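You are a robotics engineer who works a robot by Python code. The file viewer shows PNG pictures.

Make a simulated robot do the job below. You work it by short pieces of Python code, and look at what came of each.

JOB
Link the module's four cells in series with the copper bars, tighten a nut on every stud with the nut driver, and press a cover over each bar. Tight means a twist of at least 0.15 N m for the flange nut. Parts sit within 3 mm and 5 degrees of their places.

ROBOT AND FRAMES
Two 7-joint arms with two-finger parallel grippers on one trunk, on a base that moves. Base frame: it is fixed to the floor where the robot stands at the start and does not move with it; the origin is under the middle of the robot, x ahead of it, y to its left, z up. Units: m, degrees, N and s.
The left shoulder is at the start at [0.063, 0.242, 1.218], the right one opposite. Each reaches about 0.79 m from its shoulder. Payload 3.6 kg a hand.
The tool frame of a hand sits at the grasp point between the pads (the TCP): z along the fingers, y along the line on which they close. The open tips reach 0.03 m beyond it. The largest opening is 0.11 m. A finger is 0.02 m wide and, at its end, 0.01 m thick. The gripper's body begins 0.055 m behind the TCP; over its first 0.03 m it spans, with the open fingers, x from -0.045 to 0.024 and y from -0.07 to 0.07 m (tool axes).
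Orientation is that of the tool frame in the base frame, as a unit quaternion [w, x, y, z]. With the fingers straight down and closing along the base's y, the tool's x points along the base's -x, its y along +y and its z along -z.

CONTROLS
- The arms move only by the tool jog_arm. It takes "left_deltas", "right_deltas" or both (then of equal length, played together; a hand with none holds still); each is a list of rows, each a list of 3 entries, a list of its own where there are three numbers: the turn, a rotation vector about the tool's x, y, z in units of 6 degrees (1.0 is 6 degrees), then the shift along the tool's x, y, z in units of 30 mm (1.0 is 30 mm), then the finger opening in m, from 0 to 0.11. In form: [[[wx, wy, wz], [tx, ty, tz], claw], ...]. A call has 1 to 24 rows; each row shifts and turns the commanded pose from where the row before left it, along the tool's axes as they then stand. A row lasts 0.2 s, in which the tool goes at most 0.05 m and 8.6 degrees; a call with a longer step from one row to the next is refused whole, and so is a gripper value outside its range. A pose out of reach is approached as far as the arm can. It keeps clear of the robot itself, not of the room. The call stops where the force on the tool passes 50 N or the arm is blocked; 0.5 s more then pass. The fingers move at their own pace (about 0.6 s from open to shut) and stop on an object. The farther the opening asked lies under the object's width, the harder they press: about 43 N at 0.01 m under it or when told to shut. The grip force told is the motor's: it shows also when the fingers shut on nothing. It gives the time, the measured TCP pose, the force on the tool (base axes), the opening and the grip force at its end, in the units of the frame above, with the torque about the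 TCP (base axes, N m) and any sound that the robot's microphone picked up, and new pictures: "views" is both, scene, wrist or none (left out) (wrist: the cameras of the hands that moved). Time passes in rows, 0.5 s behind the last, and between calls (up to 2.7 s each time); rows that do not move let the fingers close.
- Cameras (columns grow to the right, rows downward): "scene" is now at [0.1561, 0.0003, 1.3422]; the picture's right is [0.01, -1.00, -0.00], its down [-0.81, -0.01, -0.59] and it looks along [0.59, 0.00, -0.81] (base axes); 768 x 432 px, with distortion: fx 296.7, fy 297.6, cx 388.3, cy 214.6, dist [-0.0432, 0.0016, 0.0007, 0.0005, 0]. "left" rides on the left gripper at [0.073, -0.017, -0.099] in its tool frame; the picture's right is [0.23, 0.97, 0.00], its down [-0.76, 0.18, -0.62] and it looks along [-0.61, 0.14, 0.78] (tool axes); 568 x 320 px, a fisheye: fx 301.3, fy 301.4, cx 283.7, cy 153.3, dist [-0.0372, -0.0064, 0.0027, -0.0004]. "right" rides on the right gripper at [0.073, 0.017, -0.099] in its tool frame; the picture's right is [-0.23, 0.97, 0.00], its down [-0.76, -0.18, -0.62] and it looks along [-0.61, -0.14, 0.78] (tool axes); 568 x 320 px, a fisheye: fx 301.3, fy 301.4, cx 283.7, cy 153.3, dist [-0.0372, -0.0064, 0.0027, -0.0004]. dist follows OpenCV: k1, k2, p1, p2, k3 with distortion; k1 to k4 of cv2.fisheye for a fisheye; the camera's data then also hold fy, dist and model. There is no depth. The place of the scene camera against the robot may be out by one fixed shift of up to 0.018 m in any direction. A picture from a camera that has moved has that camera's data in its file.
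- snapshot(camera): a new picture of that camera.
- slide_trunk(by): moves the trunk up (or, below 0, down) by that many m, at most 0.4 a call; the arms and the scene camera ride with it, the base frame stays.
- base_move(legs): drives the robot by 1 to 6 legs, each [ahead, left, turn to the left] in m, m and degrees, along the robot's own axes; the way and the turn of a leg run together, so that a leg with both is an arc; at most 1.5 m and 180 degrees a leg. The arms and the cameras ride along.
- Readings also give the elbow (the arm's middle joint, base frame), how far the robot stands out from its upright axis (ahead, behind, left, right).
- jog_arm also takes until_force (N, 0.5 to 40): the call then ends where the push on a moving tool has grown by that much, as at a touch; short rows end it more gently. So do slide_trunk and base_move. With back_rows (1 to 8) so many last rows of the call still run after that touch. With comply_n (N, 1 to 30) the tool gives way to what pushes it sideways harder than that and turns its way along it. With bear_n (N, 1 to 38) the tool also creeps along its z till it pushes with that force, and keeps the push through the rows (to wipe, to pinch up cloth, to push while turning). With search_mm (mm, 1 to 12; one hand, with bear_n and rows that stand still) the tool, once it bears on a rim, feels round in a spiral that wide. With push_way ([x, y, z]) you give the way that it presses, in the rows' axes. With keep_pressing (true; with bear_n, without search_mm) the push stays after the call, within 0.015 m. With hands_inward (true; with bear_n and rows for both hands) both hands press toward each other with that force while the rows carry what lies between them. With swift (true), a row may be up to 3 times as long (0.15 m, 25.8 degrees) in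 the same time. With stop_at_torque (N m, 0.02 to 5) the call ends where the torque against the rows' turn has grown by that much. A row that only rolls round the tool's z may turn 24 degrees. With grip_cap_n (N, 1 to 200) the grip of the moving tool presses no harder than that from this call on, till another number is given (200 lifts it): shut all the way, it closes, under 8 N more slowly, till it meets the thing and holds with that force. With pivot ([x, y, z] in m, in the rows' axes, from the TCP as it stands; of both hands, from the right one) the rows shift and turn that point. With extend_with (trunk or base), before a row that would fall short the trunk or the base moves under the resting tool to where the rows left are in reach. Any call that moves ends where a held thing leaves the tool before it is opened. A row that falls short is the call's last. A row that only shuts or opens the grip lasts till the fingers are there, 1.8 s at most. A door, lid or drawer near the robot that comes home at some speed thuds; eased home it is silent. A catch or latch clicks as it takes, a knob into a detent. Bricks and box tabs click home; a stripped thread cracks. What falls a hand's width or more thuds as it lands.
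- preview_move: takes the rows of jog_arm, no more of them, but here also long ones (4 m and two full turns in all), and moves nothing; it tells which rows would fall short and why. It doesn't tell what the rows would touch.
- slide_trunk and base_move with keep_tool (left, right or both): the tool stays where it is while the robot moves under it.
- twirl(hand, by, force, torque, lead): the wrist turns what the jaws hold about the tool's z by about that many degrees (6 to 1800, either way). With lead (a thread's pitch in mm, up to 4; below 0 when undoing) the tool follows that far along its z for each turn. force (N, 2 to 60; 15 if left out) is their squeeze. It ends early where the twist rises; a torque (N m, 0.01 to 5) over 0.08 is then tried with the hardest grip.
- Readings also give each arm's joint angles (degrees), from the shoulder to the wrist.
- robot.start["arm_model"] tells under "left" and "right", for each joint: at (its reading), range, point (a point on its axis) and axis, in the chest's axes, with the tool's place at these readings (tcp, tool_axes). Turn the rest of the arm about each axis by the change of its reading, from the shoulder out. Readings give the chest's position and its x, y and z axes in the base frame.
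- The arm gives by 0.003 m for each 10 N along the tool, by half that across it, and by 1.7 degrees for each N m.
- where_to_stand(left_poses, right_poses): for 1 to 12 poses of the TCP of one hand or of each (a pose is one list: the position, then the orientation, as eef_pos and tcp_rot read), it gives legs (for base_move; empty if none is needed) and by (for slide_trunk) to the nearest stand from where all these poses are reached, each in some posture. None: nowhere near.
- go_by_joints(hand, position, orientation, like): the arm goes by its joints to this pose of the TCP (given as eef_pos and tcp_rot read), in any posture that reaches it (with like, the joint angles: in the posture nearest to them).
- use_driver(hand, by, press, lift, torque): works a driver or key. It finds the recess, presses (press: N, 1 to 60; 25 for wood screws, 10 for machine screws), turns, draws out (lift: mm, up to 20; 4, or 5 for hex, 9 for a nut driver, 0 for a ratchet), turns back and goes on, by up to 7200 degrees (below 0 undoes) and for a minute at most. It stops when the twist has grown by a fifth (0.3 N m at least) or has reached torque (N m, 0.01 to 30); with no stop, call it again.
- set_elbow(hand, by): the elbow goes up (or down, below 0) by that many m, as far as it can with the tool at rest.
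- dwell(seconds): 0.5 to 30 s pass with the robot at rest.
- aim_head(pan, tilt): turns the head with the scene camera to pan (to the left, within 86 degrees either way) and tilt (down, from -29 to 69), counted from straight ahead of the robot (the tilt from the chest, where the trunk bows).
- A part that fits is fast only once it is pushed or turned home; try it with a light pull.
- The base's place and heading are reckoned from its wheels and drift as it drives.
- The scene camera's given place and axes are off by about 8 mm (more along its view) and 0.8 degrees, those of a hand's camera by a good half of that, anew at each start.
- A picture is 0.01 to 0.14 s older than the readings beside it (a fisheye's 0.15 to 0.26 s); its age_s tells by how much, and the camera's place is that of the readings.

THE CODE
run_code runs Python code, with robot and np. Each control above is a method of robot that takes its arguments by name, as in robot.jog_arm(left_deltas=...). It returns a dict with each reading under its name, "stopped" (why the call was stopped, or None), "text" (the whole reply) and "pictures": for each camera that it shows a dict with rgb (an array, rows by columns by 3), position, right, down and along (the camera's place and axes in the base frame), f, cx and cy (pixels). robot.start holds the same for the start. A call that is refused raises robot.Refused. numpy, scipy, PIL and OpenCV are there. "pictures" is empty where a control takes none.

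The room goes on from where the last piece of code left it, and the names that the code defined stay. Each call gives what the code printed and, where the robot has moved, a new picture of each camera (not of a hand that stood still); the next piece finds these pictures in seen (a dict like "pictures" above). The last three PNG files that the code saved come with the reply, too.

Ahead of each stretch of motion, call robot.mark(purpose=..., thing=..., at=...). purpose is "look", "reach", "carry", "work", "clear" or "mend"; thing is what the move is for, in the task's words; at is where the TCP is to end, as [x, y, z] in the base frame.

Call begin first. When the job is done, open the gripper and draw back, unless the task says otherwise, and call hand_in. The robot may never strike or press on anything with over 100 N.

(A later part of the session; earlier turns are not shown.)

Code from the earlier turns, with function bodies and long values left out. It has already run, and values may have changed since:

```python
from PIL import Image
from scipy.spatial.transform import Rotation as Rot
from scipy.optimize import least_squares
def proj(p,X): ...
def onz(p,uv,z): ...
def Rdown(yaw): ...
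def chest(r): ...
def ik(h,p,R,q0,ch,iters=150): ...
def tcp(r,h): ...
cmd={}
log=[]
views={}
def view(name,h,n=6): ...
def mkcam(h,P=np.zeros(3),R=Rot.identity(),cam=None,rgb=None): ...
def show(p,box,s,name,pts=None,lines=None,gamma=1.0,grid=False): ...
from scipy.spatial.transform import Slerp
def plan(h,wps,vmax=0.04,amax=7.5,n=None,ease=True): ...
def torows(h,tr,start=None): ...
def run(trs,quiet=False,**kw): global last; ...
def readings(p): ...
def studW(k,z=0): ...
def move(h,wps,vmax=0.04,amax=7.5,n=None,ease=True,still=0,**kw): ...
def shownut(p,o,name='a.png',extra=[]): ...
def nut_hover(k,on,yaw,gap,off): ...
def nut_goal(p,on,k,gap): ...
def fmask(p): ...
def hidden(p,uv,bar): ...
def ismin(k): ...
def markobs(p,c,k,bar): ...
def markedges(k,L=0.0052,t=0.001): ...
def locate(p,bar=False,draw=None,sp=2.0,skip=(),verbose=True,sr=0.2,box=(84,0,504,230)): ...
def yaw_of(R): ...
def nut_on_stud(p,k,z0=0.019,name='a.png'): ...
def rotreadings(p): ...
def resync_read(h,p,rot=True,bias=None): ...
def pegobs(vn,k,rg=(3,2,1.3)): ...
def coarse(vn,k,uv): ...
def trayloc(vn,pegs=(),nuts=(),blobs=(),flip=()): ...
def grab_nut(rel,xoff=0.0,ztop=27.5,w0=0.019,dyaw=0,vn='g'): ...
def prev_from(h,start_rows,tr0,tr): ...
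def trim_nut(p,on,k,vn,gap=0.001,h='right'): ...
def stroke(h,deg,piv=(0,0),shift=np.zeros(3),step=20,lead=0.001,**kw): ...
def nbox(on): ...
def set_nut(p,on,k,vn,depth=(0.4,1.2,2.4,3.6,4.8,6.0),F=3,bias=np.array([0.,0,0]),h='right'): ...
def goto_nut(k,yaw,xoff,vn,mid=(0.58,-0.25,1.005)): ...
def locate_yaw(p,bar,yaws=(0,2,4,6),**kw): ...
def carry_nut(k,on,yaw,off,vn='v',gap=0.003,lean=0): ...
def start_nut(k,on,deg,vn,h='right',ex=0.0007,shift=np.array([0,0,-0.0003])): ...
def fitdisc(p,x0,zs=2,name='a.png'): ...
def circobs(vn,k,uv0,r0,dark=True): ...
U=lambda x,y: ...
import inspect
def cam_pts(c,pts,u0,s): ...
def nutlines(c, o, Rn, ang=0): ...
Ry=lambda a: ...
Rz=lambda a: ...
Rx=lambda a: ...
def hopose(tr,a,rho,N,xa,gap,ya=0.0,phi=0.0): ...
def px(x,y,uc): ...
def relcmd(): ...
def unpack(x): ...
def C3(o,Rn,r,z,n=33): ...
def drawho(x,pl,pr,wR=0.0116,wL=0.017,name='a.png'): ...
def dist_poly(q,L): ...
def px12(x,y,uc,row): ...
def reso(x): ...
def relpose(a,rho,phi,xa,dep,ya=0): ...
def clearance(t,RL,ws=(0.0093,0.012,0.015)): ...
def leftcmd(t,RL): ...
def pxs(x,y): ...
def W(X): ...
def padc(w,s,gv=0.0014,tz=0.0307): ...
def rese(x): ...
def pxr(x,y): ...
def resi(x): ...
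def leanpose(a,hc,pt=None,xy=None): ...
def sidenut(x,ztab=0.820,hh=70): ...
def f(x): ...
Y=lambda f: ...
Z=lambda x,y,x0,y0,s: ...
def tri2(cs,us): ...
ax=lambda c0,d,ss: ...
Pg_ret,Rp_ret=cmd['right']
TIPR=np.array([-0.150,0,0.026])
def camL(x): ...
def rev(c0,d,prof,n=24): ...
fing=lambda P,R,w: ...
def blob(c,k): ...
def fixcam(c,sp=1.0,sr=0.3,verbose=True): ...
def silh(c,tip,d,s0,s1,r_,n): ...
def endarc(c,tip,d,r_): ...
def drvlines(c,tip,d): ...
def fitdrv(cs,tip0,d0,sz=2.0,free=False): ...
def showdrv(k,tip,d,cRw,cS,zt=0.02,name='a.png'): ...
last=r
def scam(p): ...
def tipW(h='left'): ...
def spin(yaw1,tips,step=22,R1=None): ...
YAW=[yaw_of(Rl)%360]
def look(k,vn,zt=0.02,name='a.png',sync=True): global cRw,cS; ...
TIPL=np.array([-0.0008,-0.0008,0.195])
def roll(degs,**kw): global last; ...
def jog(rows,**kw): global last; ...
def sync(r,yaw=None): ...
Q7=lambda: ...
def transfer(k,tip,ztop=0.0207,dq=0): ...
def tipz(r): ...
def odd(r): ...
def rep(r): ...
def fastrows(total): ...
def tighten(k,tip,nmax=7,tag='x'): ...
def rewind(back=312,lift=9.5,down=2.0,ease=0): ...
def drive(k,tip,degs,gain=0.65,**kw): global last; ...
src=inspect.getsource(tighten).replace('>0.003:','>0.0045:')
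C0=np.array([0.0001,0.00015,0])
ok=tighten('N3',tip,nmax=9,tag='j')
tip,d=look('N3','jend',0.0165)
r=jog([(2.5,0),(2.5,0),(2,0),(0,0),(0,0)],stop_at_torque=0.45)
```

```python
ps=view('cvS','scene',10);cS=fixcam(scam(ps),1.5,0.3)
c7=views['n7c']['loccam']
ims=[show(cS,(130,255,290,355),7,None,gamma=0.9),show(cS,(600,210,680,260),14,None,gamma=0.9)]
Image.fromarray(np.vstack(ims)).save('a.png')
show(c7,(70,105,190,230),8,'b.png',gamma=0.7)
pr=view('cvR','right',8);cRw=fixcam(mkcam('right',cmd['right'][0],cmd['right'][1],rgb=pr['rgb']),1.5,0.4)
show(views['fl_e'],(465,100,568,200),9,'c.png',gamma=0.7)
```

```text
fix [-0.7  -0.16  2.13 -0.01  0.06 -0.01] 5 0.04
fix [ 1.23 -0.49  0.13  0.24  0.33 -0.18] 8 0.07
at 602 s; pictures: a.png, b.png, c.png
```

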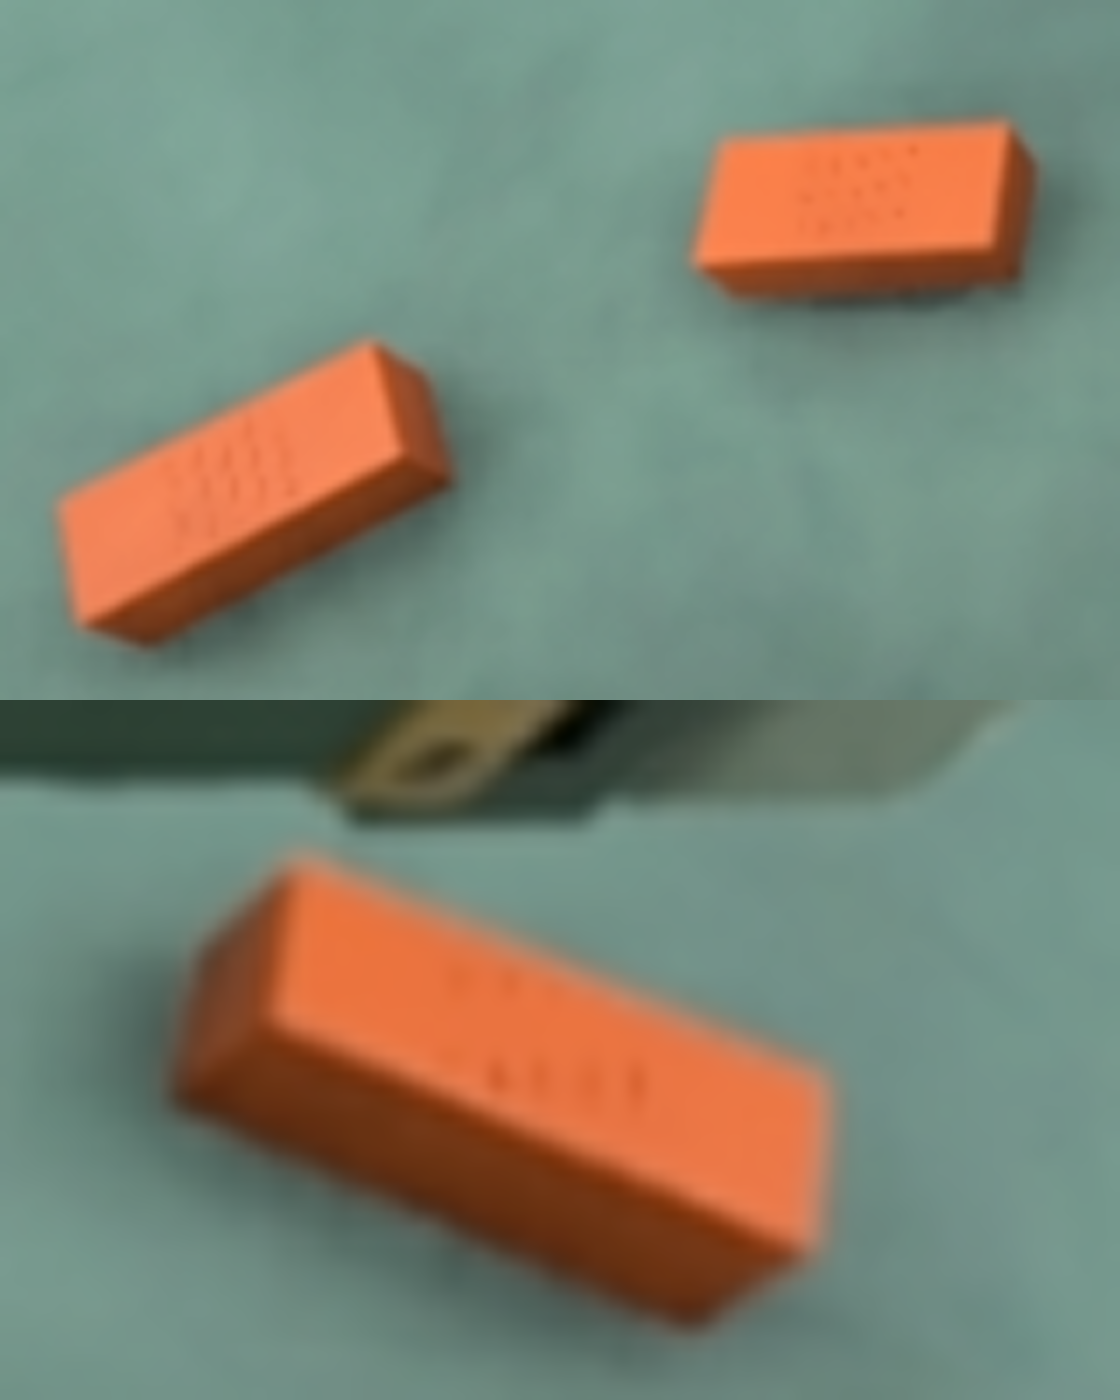

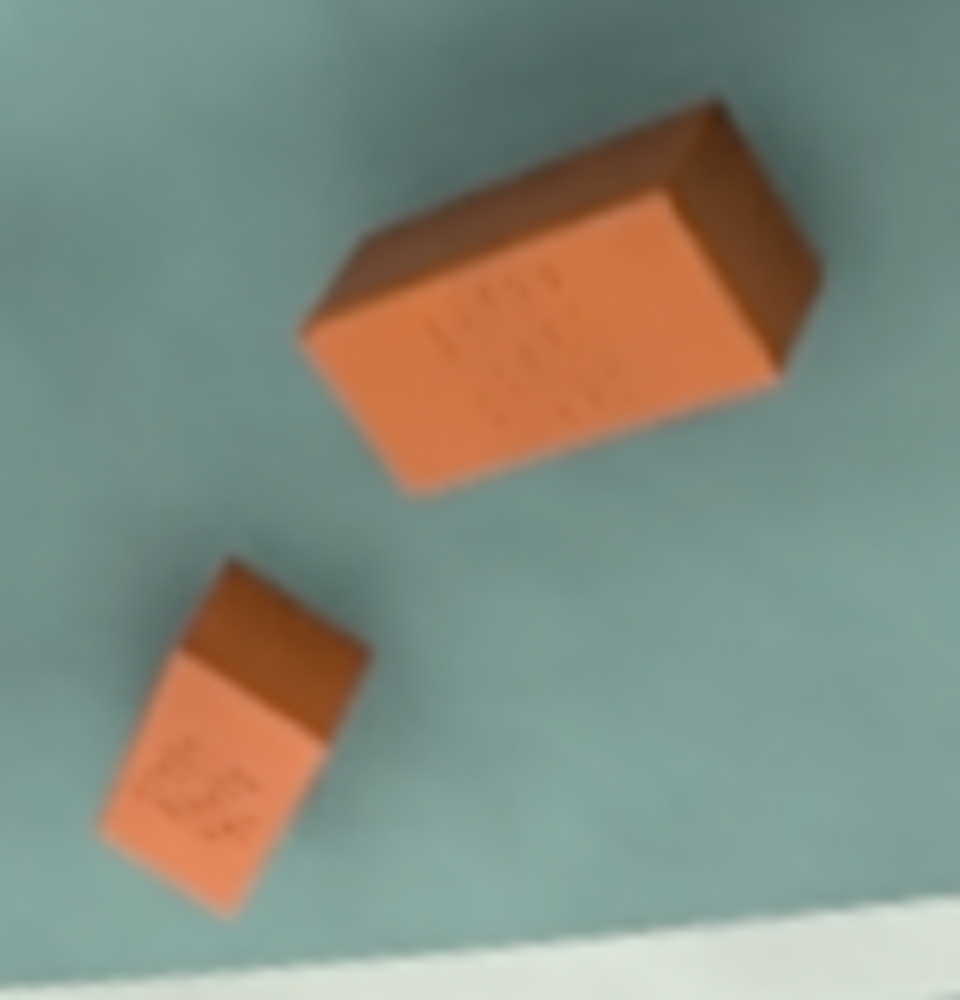

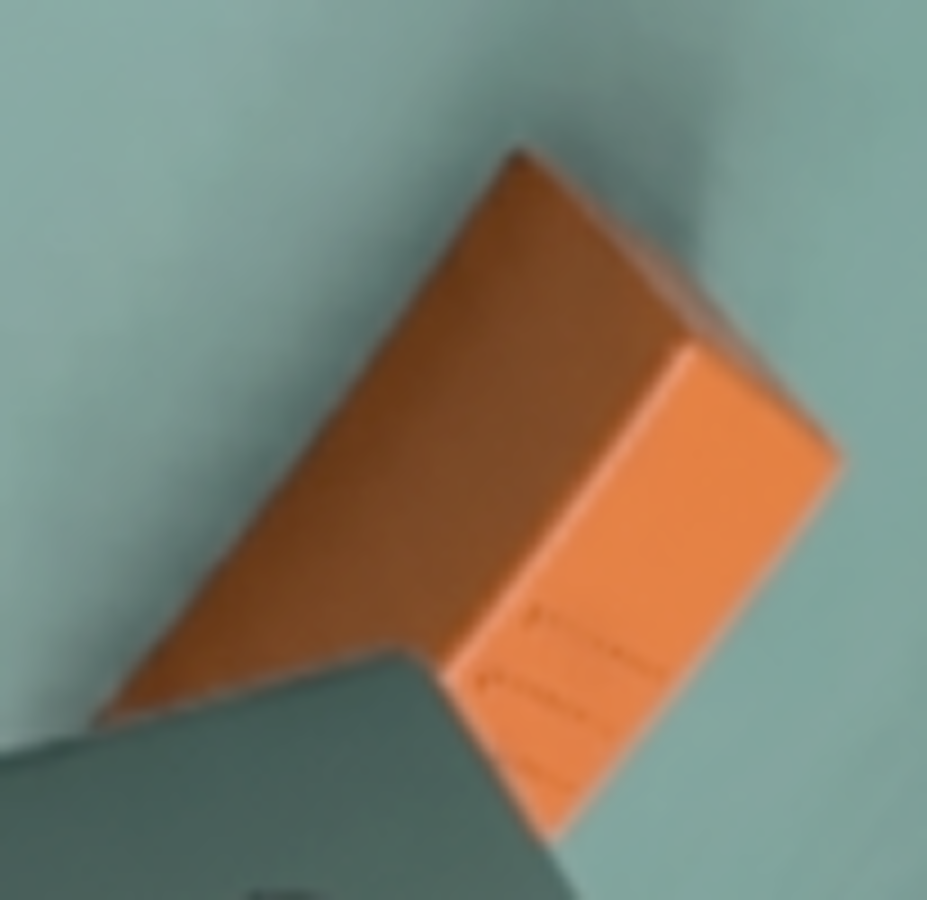

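```python
def boxpts(cx,cy,ang,L,Wd,H,z0):
    """ang: long axis from +Y, counter-clockwise"""
    c=np.array([[sx*Wd/2,sy*L/2,z] for z in (H,0) for sx,sy in ((1,1),(1,-1),(-1,-1),(-1,1))])
    return Rz(ang).apply(c)+[cx,cy,z0]
ce=mkcam('right',readings(views['fl_e']).mean(0),views['fl_e']['cmd'][1],rgb=views['fl_e']['rgb'])
OBS={'L1':[(cS,[Z(*q,130,255,7) for q in [(720,138),(1008,121),(992,247),(694,264)]],[Z(*q,130,255,7) for q in [(1038,165),(1020,282),(738,297)]]),
           (c7,[Z(*q,70,105,8) for q in [(300,335),(666,188),(783,378),(415,500)]],[Z(*q,70,105,8) for q in [(368,235),(717,96),(824,273)]])],
     'L2':[(cS,[Z(*q,130,255,7) for q in [(57,502),(374,340),(403,452),(79,626)]],[Z(*q,130,255,7) for q in [(428,378),(455,480),(150,650)]]),
           (c7,[Z(*q,70,105,8) for q in [(180,650),(326,748),(230,920),(97,830)]],[Z(*q,70,105,8) for q in [(232,555),(375,655)]])],
     'R':[(cS,[Z(q[0],q[1]-700,600,210,14) for q in [(302,852),(835,1075),(812,1255),(268,1020)]],[Z(q[0],q[1]-700,600,210,14) for q in [(200,940),(168,1100),(700,1335)]]),
           (ce,[Z(*q,465,100,9) for q in [(695,342),(848,462)]],[Z(*q,465,100,9) for q in [(520,143)]])]}
def f(x):
    e=[]
    for i,k in enumerate(OBS):
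        B=boxpts(x[3*i]*1e-3,x[3*i+1]*1e-3,x[3*i+2],*(x[9:13]*1e-3))
        for c,top,bot in OBS[k]:
            U=proj(c,B)
            for qs,V in ((top,U[:4]),(bot,U[4:])):
                for q in qs: e+=list((V[np.argmin(np.linalg.norm(V-q,axis=1))]-q)/(0.5 if c is not ce else 1.5))
    return np.r_[e,(x[12]-820)/1.0]
x0=np.array([558,128,4,486,254,35,655,-583,-31,72,32,28,820.])
for i,k in enumerate(OBS):
    x0[3*i:3*i+2]=np.mean([onz(cS,q,0.848) for q in OBS[k][0][1]],0).ravel()[:2]*1e3
s=least_squares(f,x0,loss='soft_l1');print(s.x.round(1),np.std(s.fun).round(2));XC=s.x
COV={k:(np.array([XC[3*i],XC[3*i+1]])*1e-3,XC[3*i+2]) for i,k in enumerate(OBS)}
```

```text
[ 565.7  130.6    4.5  494.   259.    33.2  662.3 -596.2  -31.7   71.9   32.    23.9  821.5] 0.82
at 602 s; pictures: none, as the robot has not moved
```

```python
P,R=tcp(last,'left');tip[2]=P[2]-0.195+0.0012;cmd['left']=(tip-R.apply(TIPL),R);P=cmd['left'][0]
HX2=np.array([0.585,-0.195]);PLh=np.r_[HX2,1.178];y0=yaw_of(R)
tL=[(P+[0,0,0.003],R*Rz(-3),0.0),(P+[0,0,0.018],R*Rz(-3),0.0)]
sv=cmd['left'];cmd['left']=tL[-1][:2];tL+=plan('left',[(P+[0.008,-0.008,0.033],Rdown(y0+9),0.0),(PLh,Rdown(90),0.0)],vmax=0.03);cmd['left']=sv
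PRh=np.r_[HX2+[-0.0007,-0.0210],1.1264];Rr=cmd['right'][1]
tR=plan('right',[(PRh+[0.002,-0.05,-0.008],Rr,0.07),(PRh+[0,-0.022,0],Rr,0.055),(PRh,Rr,0.046)],n=len(tL)+2)
print(len(tL),len(tR))
robot.mark(purpose="carry",thing="nut driver",at=list(PLh))
r=run({'left':tL,'right':tR+[tR[-1]]})
pr=view('hbR','right',6);ps=view('hbS','scene',6);pl=view('hbL','left',6)
ims=[show(views[k],(200,0,380,220),4,None,gamma=0.7) for k in ('dR4','hbR')];Image.fromarray(np.hstack(ims)).save('a.png')
ims=[show(views[k],(200,0,380,220),4,None,gamma=0.7) for k in ('dL5','hbL')];Image.fromarray(np.hstack(ims)).save('b.png')
show(ps,(340,195,460,295),9,'c.png')
```

```text
7 9
t 604.8 stopped None
left [ 0.5844 -0.1935  1.1767] | meas-cmd [-0.6  1.5 -1.3] mm [0.1 0.1 0. ] deg F [-0.6, -0.7, -1.2] M [-0.03, 0.02, -0.02] w 0.0326 gf 42.7 q [129.9, -3.7, -97.5, 82.9, -88.7, 103.4, -39.4]
right [ 0.585  -0.2157  1.1291] | meas-cmd [0.7 0.3 2.7] mm [ 0.   0.3 -0.2] deg F [0.1, 0.4, 0.7] M [-0.01, -0.01, 0.01] w 0.0462 gf 0.0 q [30.9, 48.3, -21.8, 123.9, 142.3, -61.7, 142.5]
   left joints allow a turn about the tool's z of : [130.0, -210.0]
   right joints allow a turn about the tool's z of : [50.0, -360.0]
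at 605 s; pictures: scene, right, left, a.png, b.png, c.png
```

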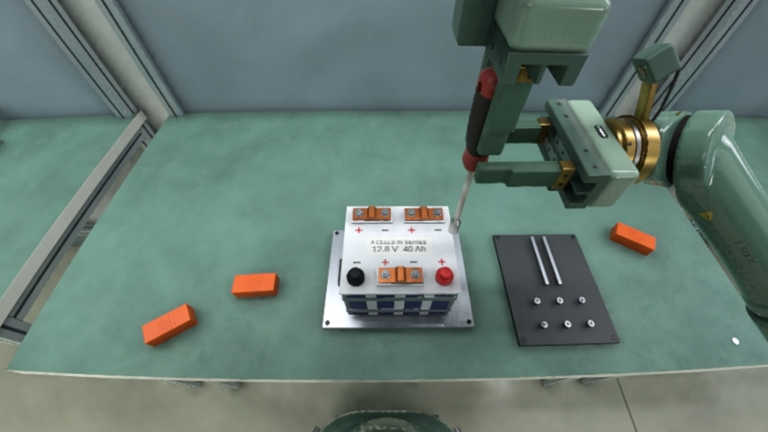

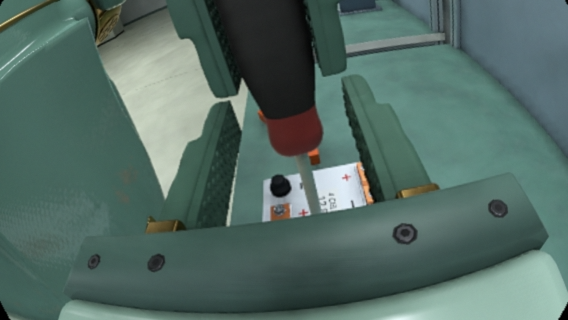

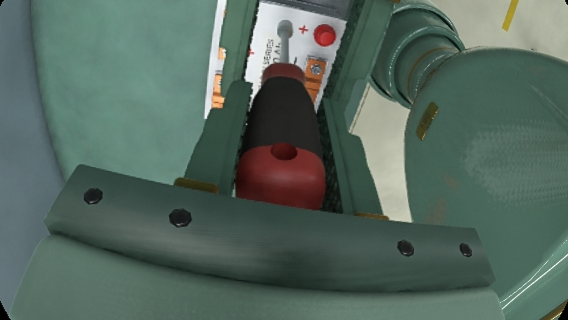

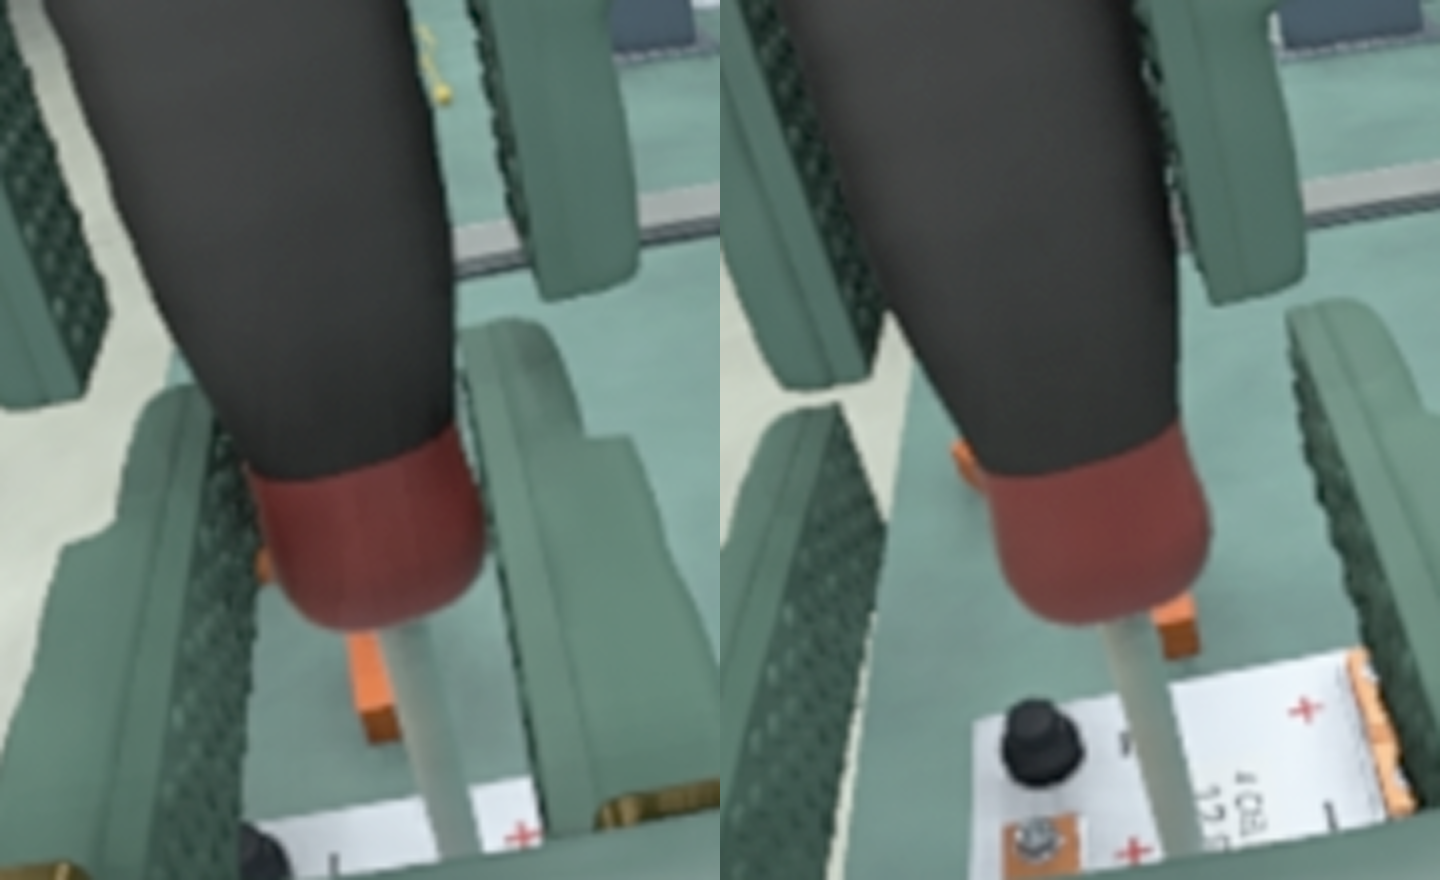

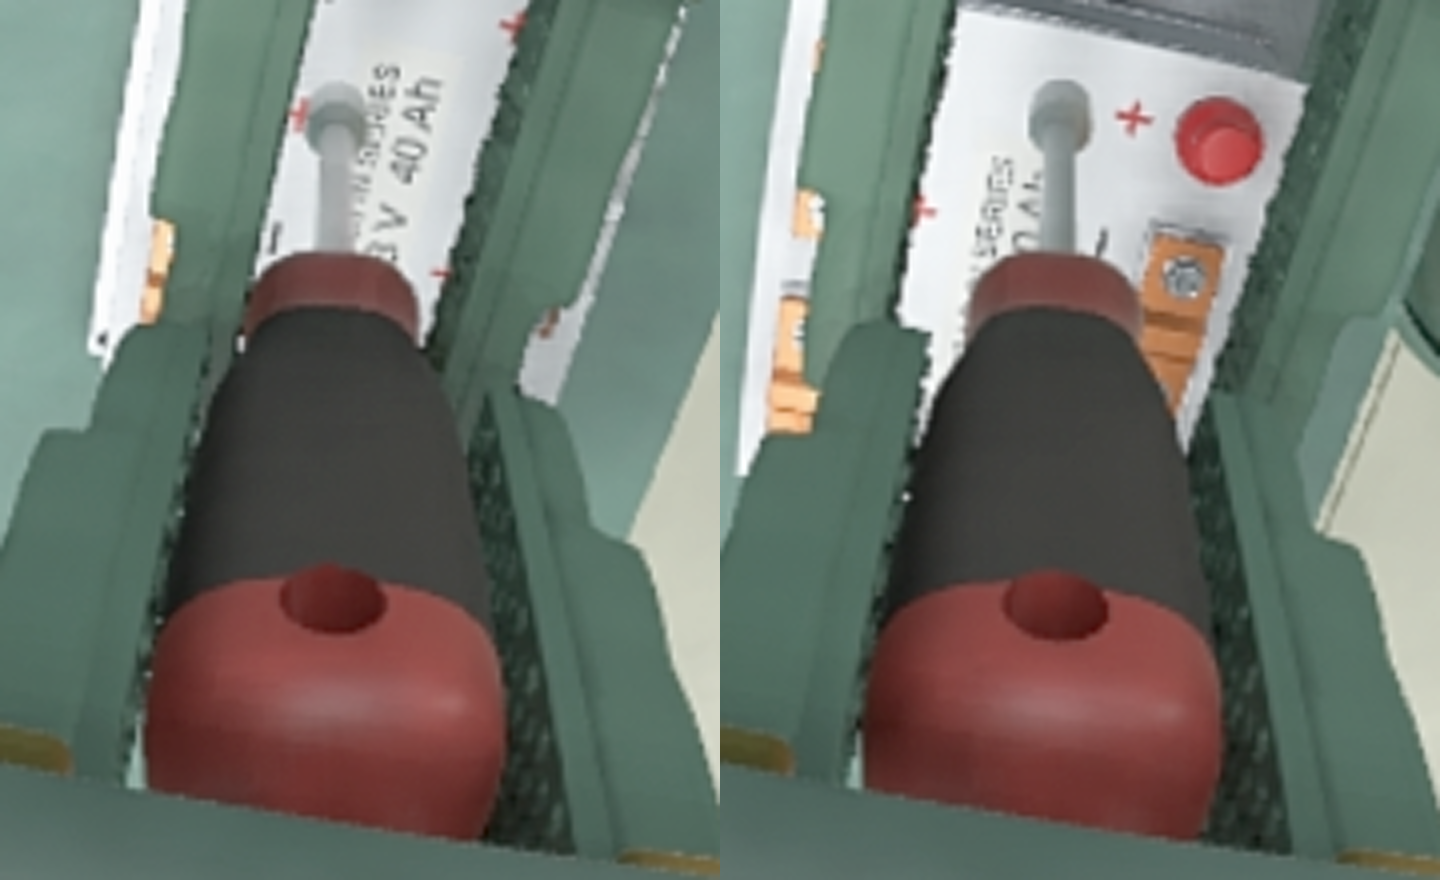

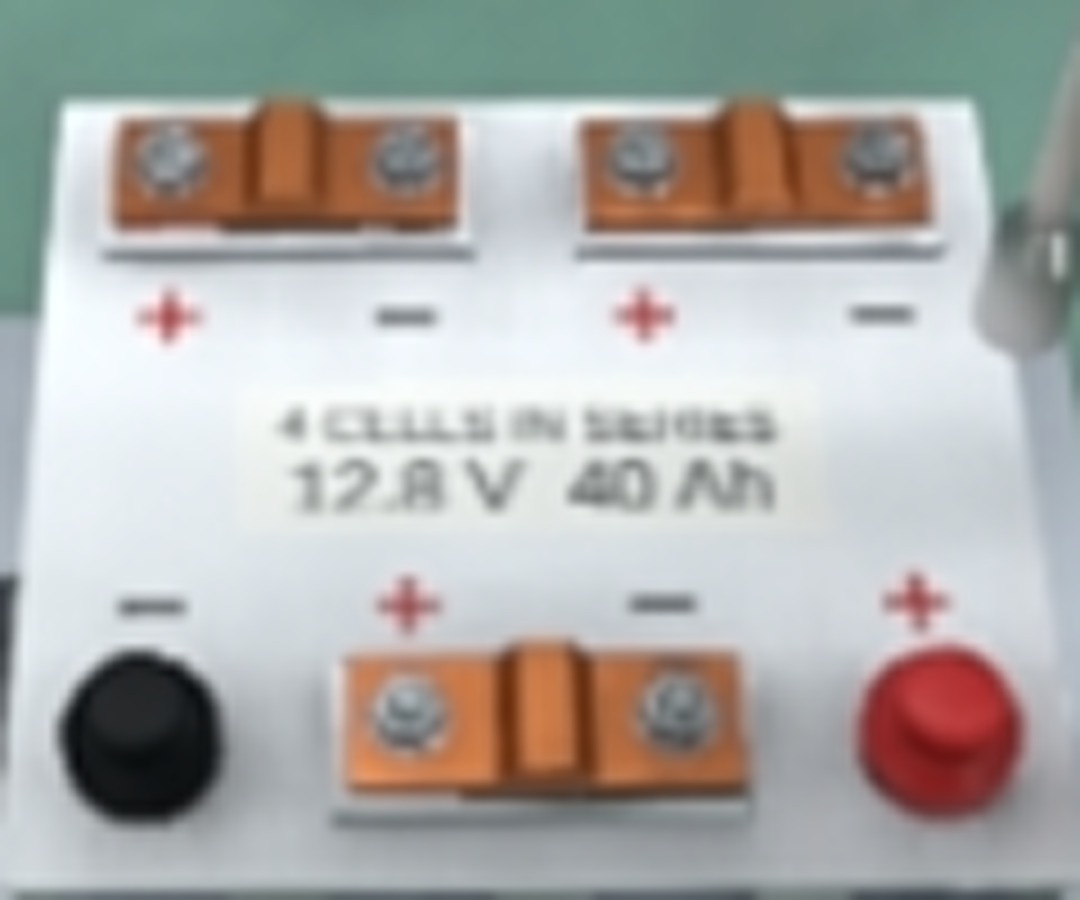

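```python
P,R=cmd['right'];P=P+R.apply([0,0.0004,0])
robot.mark(purpose="reach",thing="nut driver",at=list(P))
r=run({'right':[(P,R,0.032),(P,R,0.005),(P,R,0.005)]})
ch=chest(r)
def cover_hover(k,h,dz=0.024):
    c,a=COV[k];R=Rdown(90+a);return np.r_[c,0.845+dz+0.030]-R.apply([-0.0006,0,0]),R
Ph,Rh=cover_hover('L1','left');PL,RL=cmd['left']
tL=[(PL,RL,0.052)]+plan('left',[(PL+[0,0.04,0.002],RL,0.052),(np.array([0.575,0.02,1.10]),Rdown(92),0.056),(Ph+[0,-0.006,0.05],Rh,0.056),(Ph,Rh,0.056)],vmax=0.045)
tL=[(a,b,max(w,0.052)) for a,b,w in tL]
sl=Slerp([0,1],Rot.concatenate([Rp_ret,R]))
tR=[(P,R,0.005)]*3+plan('right',[(np.array([0.655,-0.255,1.11]),sl(0.72)),(np.array([0.76,-0.29,1.0]),sl(0.3)),(Pg_ret+[-0.003,0,0.045],Rp_ret),(Pg_ret+[0,0,0.008],Rp_ret)],vmax=0.04,amax=7.5)
print(len(tL),len(tR));print([(a+A.apply(TIPR)).round(3).tolist() for a,A,_ in tR[2:12]])
N=max(len(tL),len(tR));tL+=[tL[-1]]*(N-len(tL))
print(robot.preview_move(left_deltas=torows('left',tL),right_deltas=torows('right',tR))['text'])
print(ik('left',Ph-[0,0,0.04],Rh,last['left_joint angles'],ch))
```

```text
t 606.0 stopped None
right [ 0.5852 -0.2162  1.1291] | meas-cmd [ 0.5 -0.2  2.7] mm [ 0.   0.5 -0.1] deg F [0.9, 0.6, -1.2] M [-0.03, -0.02, 0.01] w 0.0257 gf 42.2 q [30.9, 48.3, -21.7, 123.8, 142.4, -61.8, 142.5]
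   left_mean force : [-0.49, 0.05, -0.45]
   right_mean force : [0.84, 0.39, 0.04]
   right joints allow a turn about the tool's z of : [50.0, -360.0]
13 18
[[0.585, -0.196, 0.976], [0.599, -0.214, 0.974], [0.623, -0.243, 0.97], [0.648, -0.272, 0.967], [0.673, -0.297, 0.965], [0.699, -0.322, 0.96], [0.725, -0.345, 0.95], [0.752, -0.367, 0.938], [0.778, -0.385, 0.925], [0.802, -0.399, 0.914]]
every row is in reach
(array([ 103.8701,   47.4876, -132.2908,  122.3559, -126.1109,   66.1697,  -24.8269]), np.float64(5.747888588752139e-07), array([0.4925, 0.3549, 1.2158]))
at 606 s; pictures: scene, right
```

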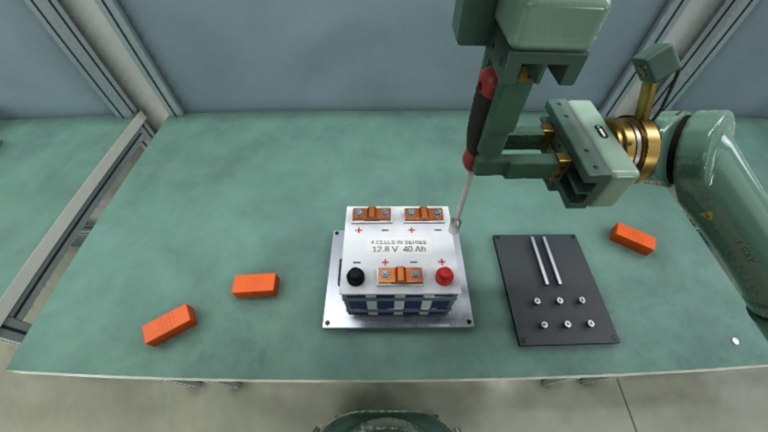

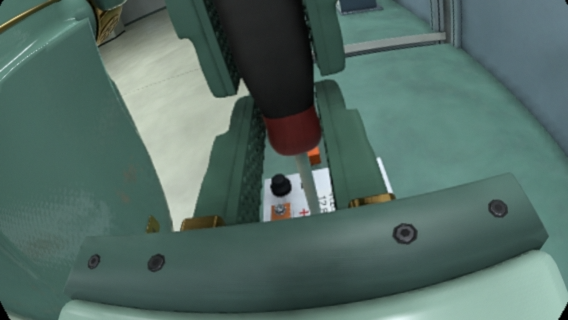

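```python
robot.mark(purpose="carry",thing="nut driver",at=list(Pg_ret))
r=run({'left':tL,'right':tR})
pr=view('pdR','right',4);pl=view('c1a','left',8);ps=view('pdS','scene',4)
print(readings(pr)-cmd['right'][0],readings(pl)-cmd['left'][0])
ims=[show(views[k],(200,0,380,220),4,None,gamma=0.7) for k in ('dR2','pdR')];Image.fromarray(np.hstack(ims)).save('a.png')
```

```text
t 610.3 stopped None
left [0.5644 0.1316 0.8975] | meas-cmd [-1.3  1.6 -1.5] mm [-0.2  0.2 -0.1] deg F [0.0, 0.1, 0.0] M [0.04, -0.02, 0.0] w 0.0564 gf 0.0 q [106.4, 52.0, -126.8, 126.2, -124.2, 74.1, -30.6]
right [ 0.8208 -0.2928  0.8617] | meas-cmd [-0.5 -0.6 -0.3] mm [ 0.   0.5 -0.3] deg F [0.6, -0.2, -0.8] M [0.05, 0.01, -0.01] w 0.0256 gf 42.8 q [73.3, 13.0, -64.7, 41.7, 92.6, -102.9, 118.4]
   left joints allow a turn about the tool's z of : [150.0, -240.0]
   right joints allow a turn about the tool's z of : [50.0, -290.0]
[[-0.0005 -0.0006 -0.0003]
 [-0.0017  0.0021  0.0001]
 [-0.0008  0.0014  0.0006]] [[-0.0013  0.0016 -0.0015]
 [-0.0008  0.0012 -0.0031]
 [-0.0006  0.0031 -0.002 ]]
at 610 s; pictures: scene, right, left, a.png
```

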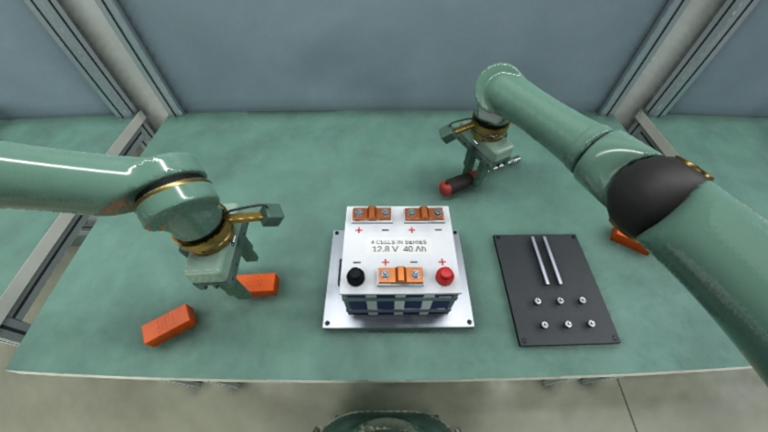

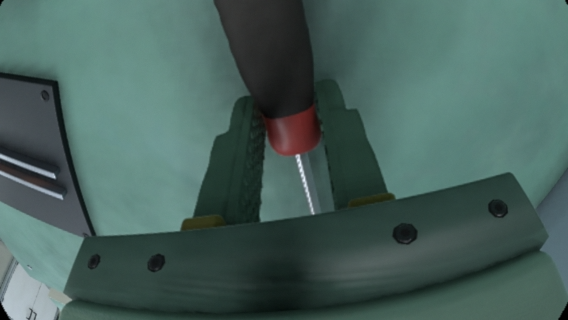

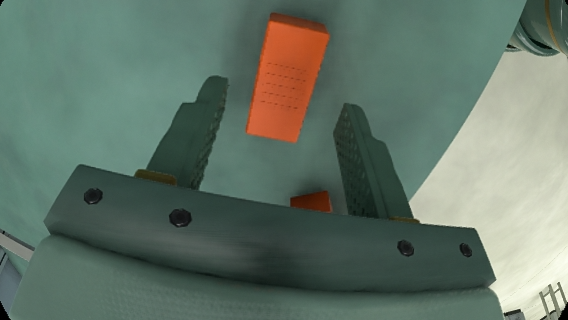

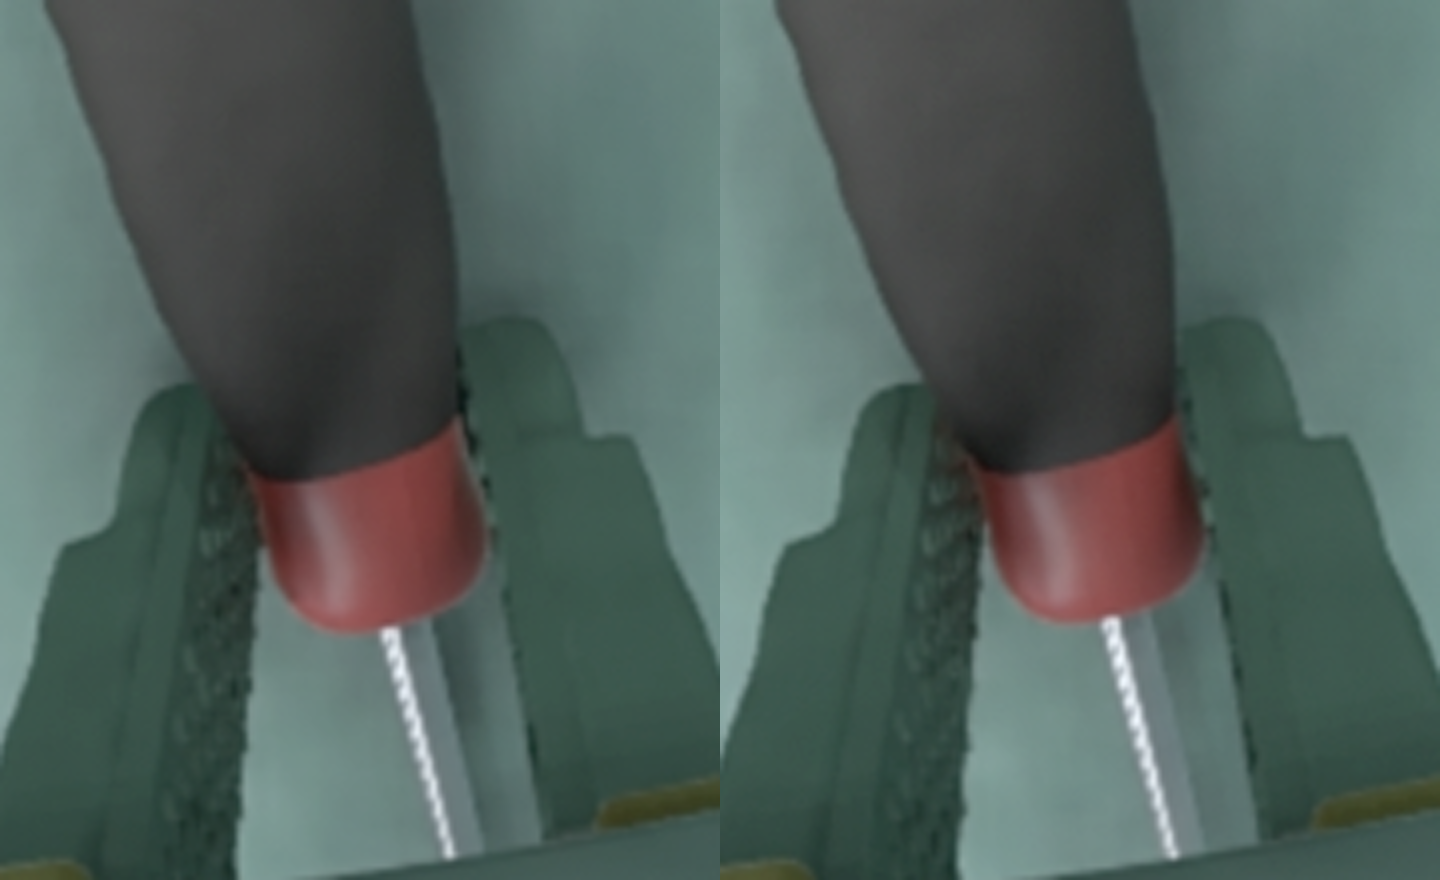

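```python
from PIL import Image
for c in ['scene','right','left']:
    r=robot.snapshot(camera=c)
    p=r['pictures'][c]
    im=Image.fromarray(p['rgb']); im=im.resize((im.width*2,im.height*2),Image.LANCZOS); im.save(f'snap_{c}.png')
print(r['text'])
```

```text
taken
at 610 s; pictures: snap_scene.png, snap_right.png, snap_left.png
```

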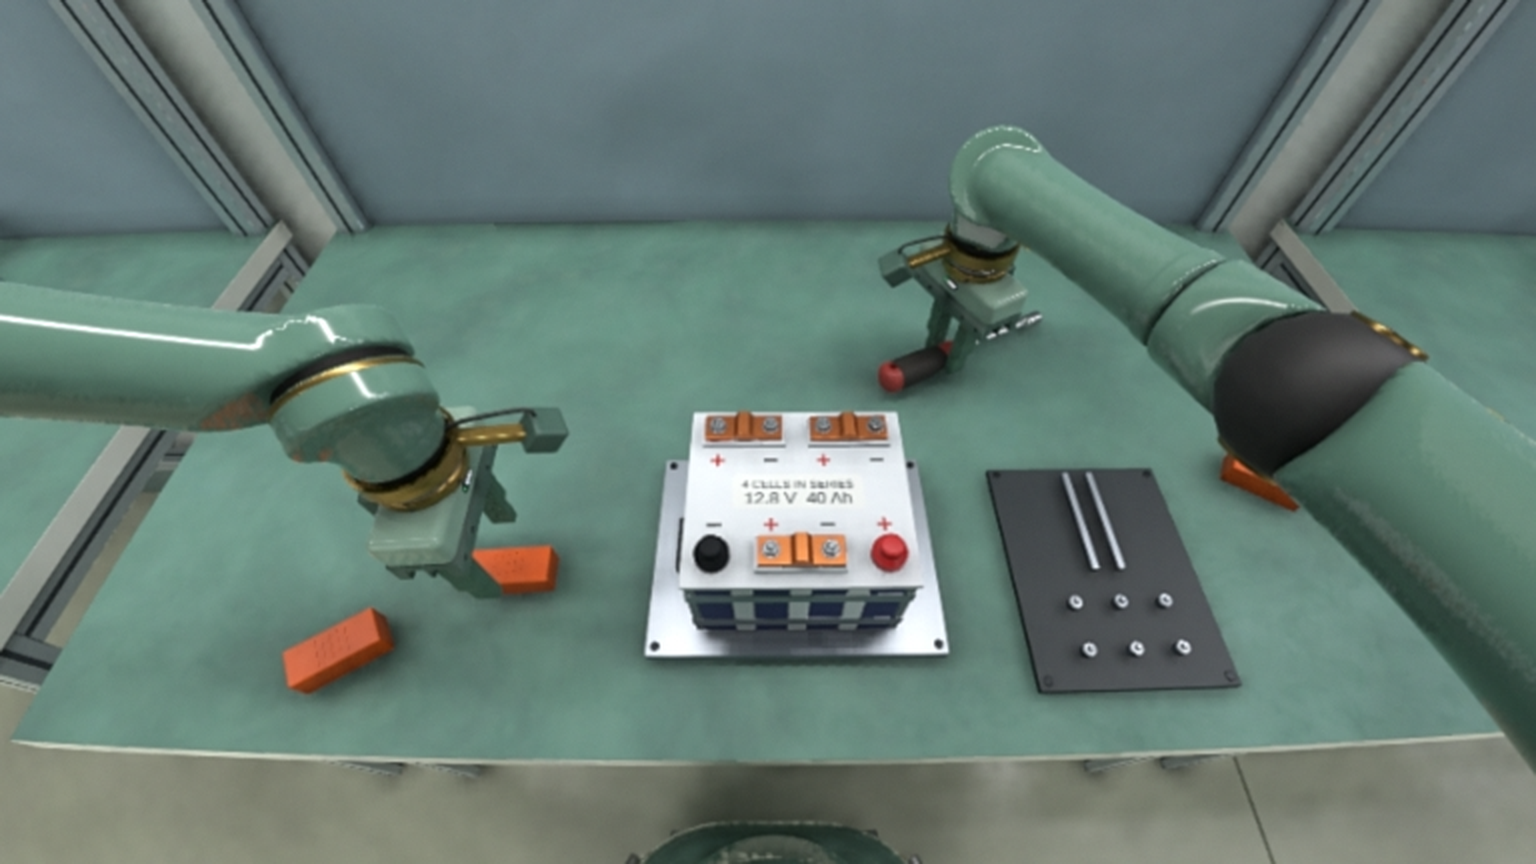

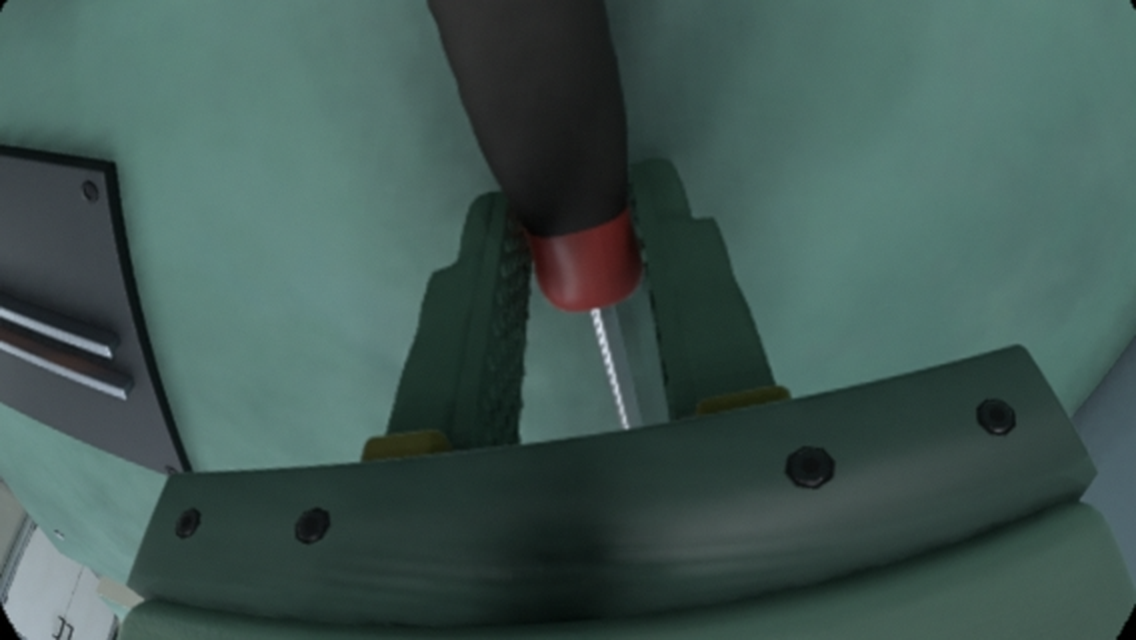

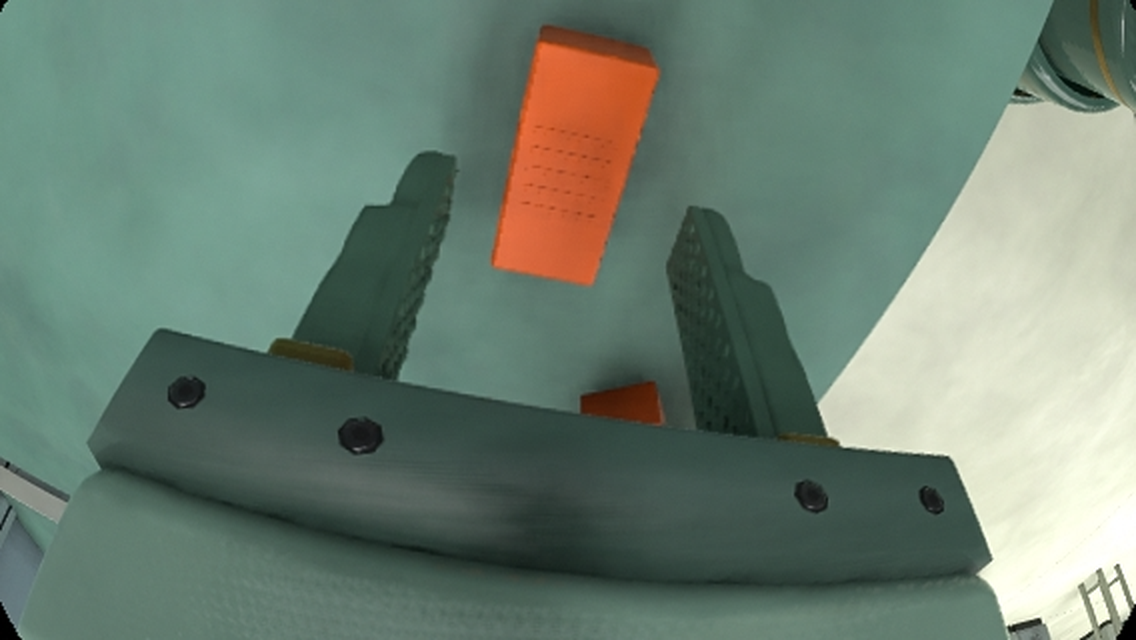

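```python
robot.mark(purpose='carry',thing='nut driver',at=[float(x) for x in Pg_ret])
P,R=cmd['right']
r=move('right',[(P+[0,0,-0.0095],R)],n=4,until_force=3.0)
p=view('dn1','right',3);ps=view('dn1s','scene',3)
print(readings(p),Pg_ret)
show(ps,(400,110,560,230),6,'a.png',gamma=0.8)
```

```text
t 611.6 stopped stopped in row 4 (right hand): the force on the tool changed by as much as was asked; the commanded pose now lies on the row's line, as far along as the tool got
right [ 0.8205 -0.2921  0.8583] | meas-cmd [-0.8  0.1  5.8] mm [ 0.   0.5 -0.3] deg F [0.7, 0.1, 0.3] M [0.05, 0.03, -0.01] w 0.0256 gf 43.0 q [73.1, 12.6, -64.6, 40.7, 92.0, -102.0, 117.6]
   right joints allow a turn about the tool's z of : [50.0, -290.0]
   stopped in row 4 (right hand) : the force on the tool changed by as much as was asked; the commanded pose now lies on the row's line, as far along as the tool got
[[ 0.8205 -0.2921  0.8583]
 [ 0.8205 -0.2894  0.8575]
 [ 0.821  -0.2911  0.8587]] [ 0.8213 -0.2922  0.854 ]
at 612 s; pictures: scene, right, a.png
```

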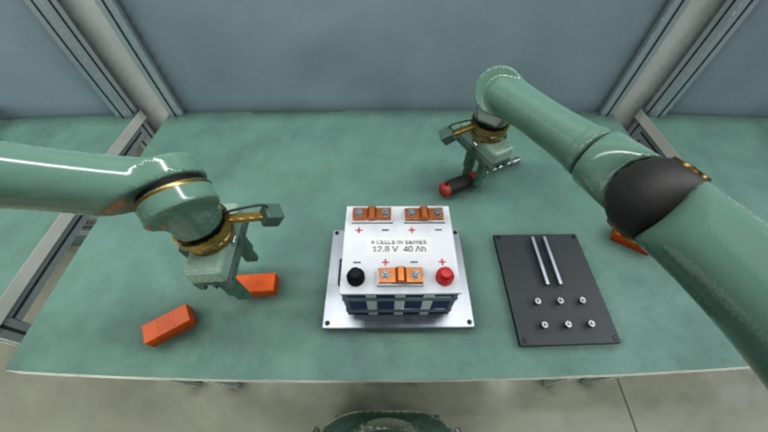

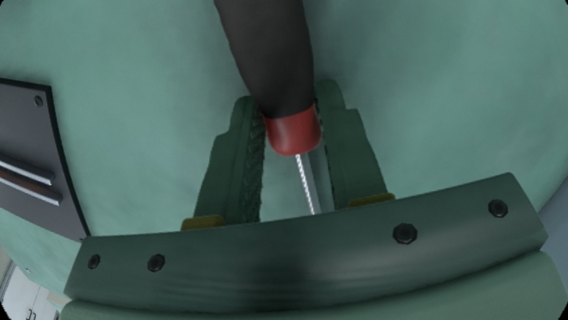

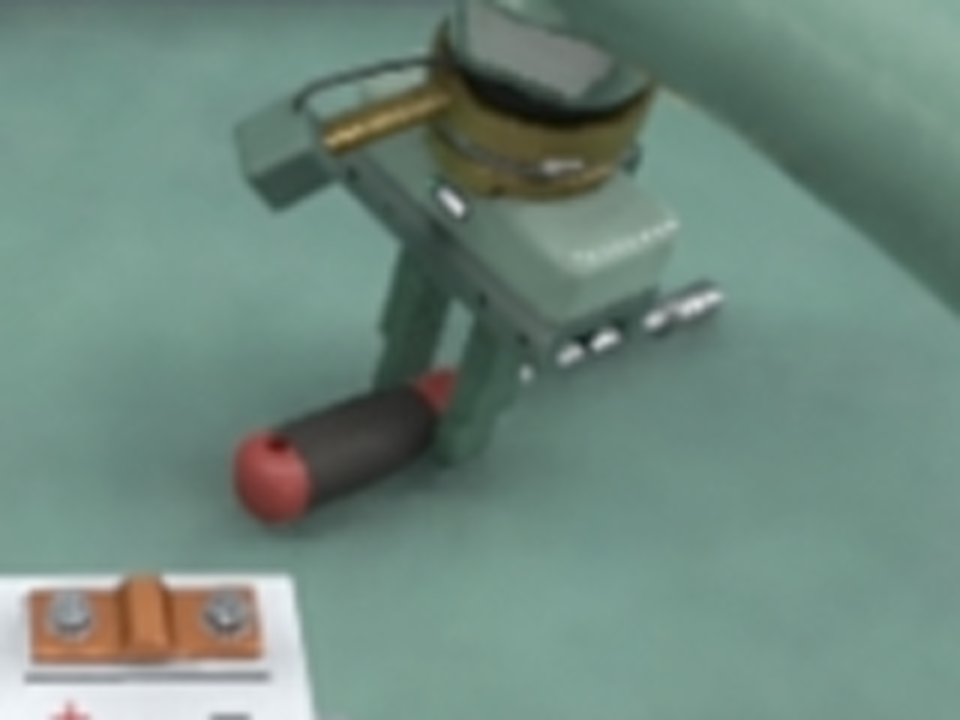

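```python
resync_read('right',views['dn1'],rot=False)
cmd['right']=(np.r_[Pg_ret[:2],cmd['right'][0][2]],Rp_ret)
print(cmd['right'][0])
a=show(views['s1'],(400,110,560,230),4,None,gamma=0.8);b=show(views['dn1s'],(400,110,560,230),4,None,gamma=0.8)
Image.fromarray(np.hstack([a,b])).save('a.png')
p=views['c1a']
c=mkcam('left',readings(p).mean(0),Rot.concatenate(rotreadings(p)).mean(),rgb=p['rgb'])
B=boxpts(*COV['L1'][0],COV['L1'][1],0.072,0.032,0.024,0.821)
def boxlines(c,B):
    E=[(0,1),(1,2),(2,3),(3,0),(4,5),(5,6),(6,7),(7,4),(0,4),(1,5),(2,6),(3,7)]
    return [proj(c,np.linspace(B[i],B[j],8)) for i,j in E]
show(c,(220,0,360,160),6,'b.png',lines=boxlines(c,B))
show(c,(220,0,360,160),6,'c.png')
```

```text
resync [-0.6  0.6  6. ] [0. 0. 0.]
[ 0.8213 -0.2922  0.8585]
at 612 s; pictures: a.png, b.png, c.png
```

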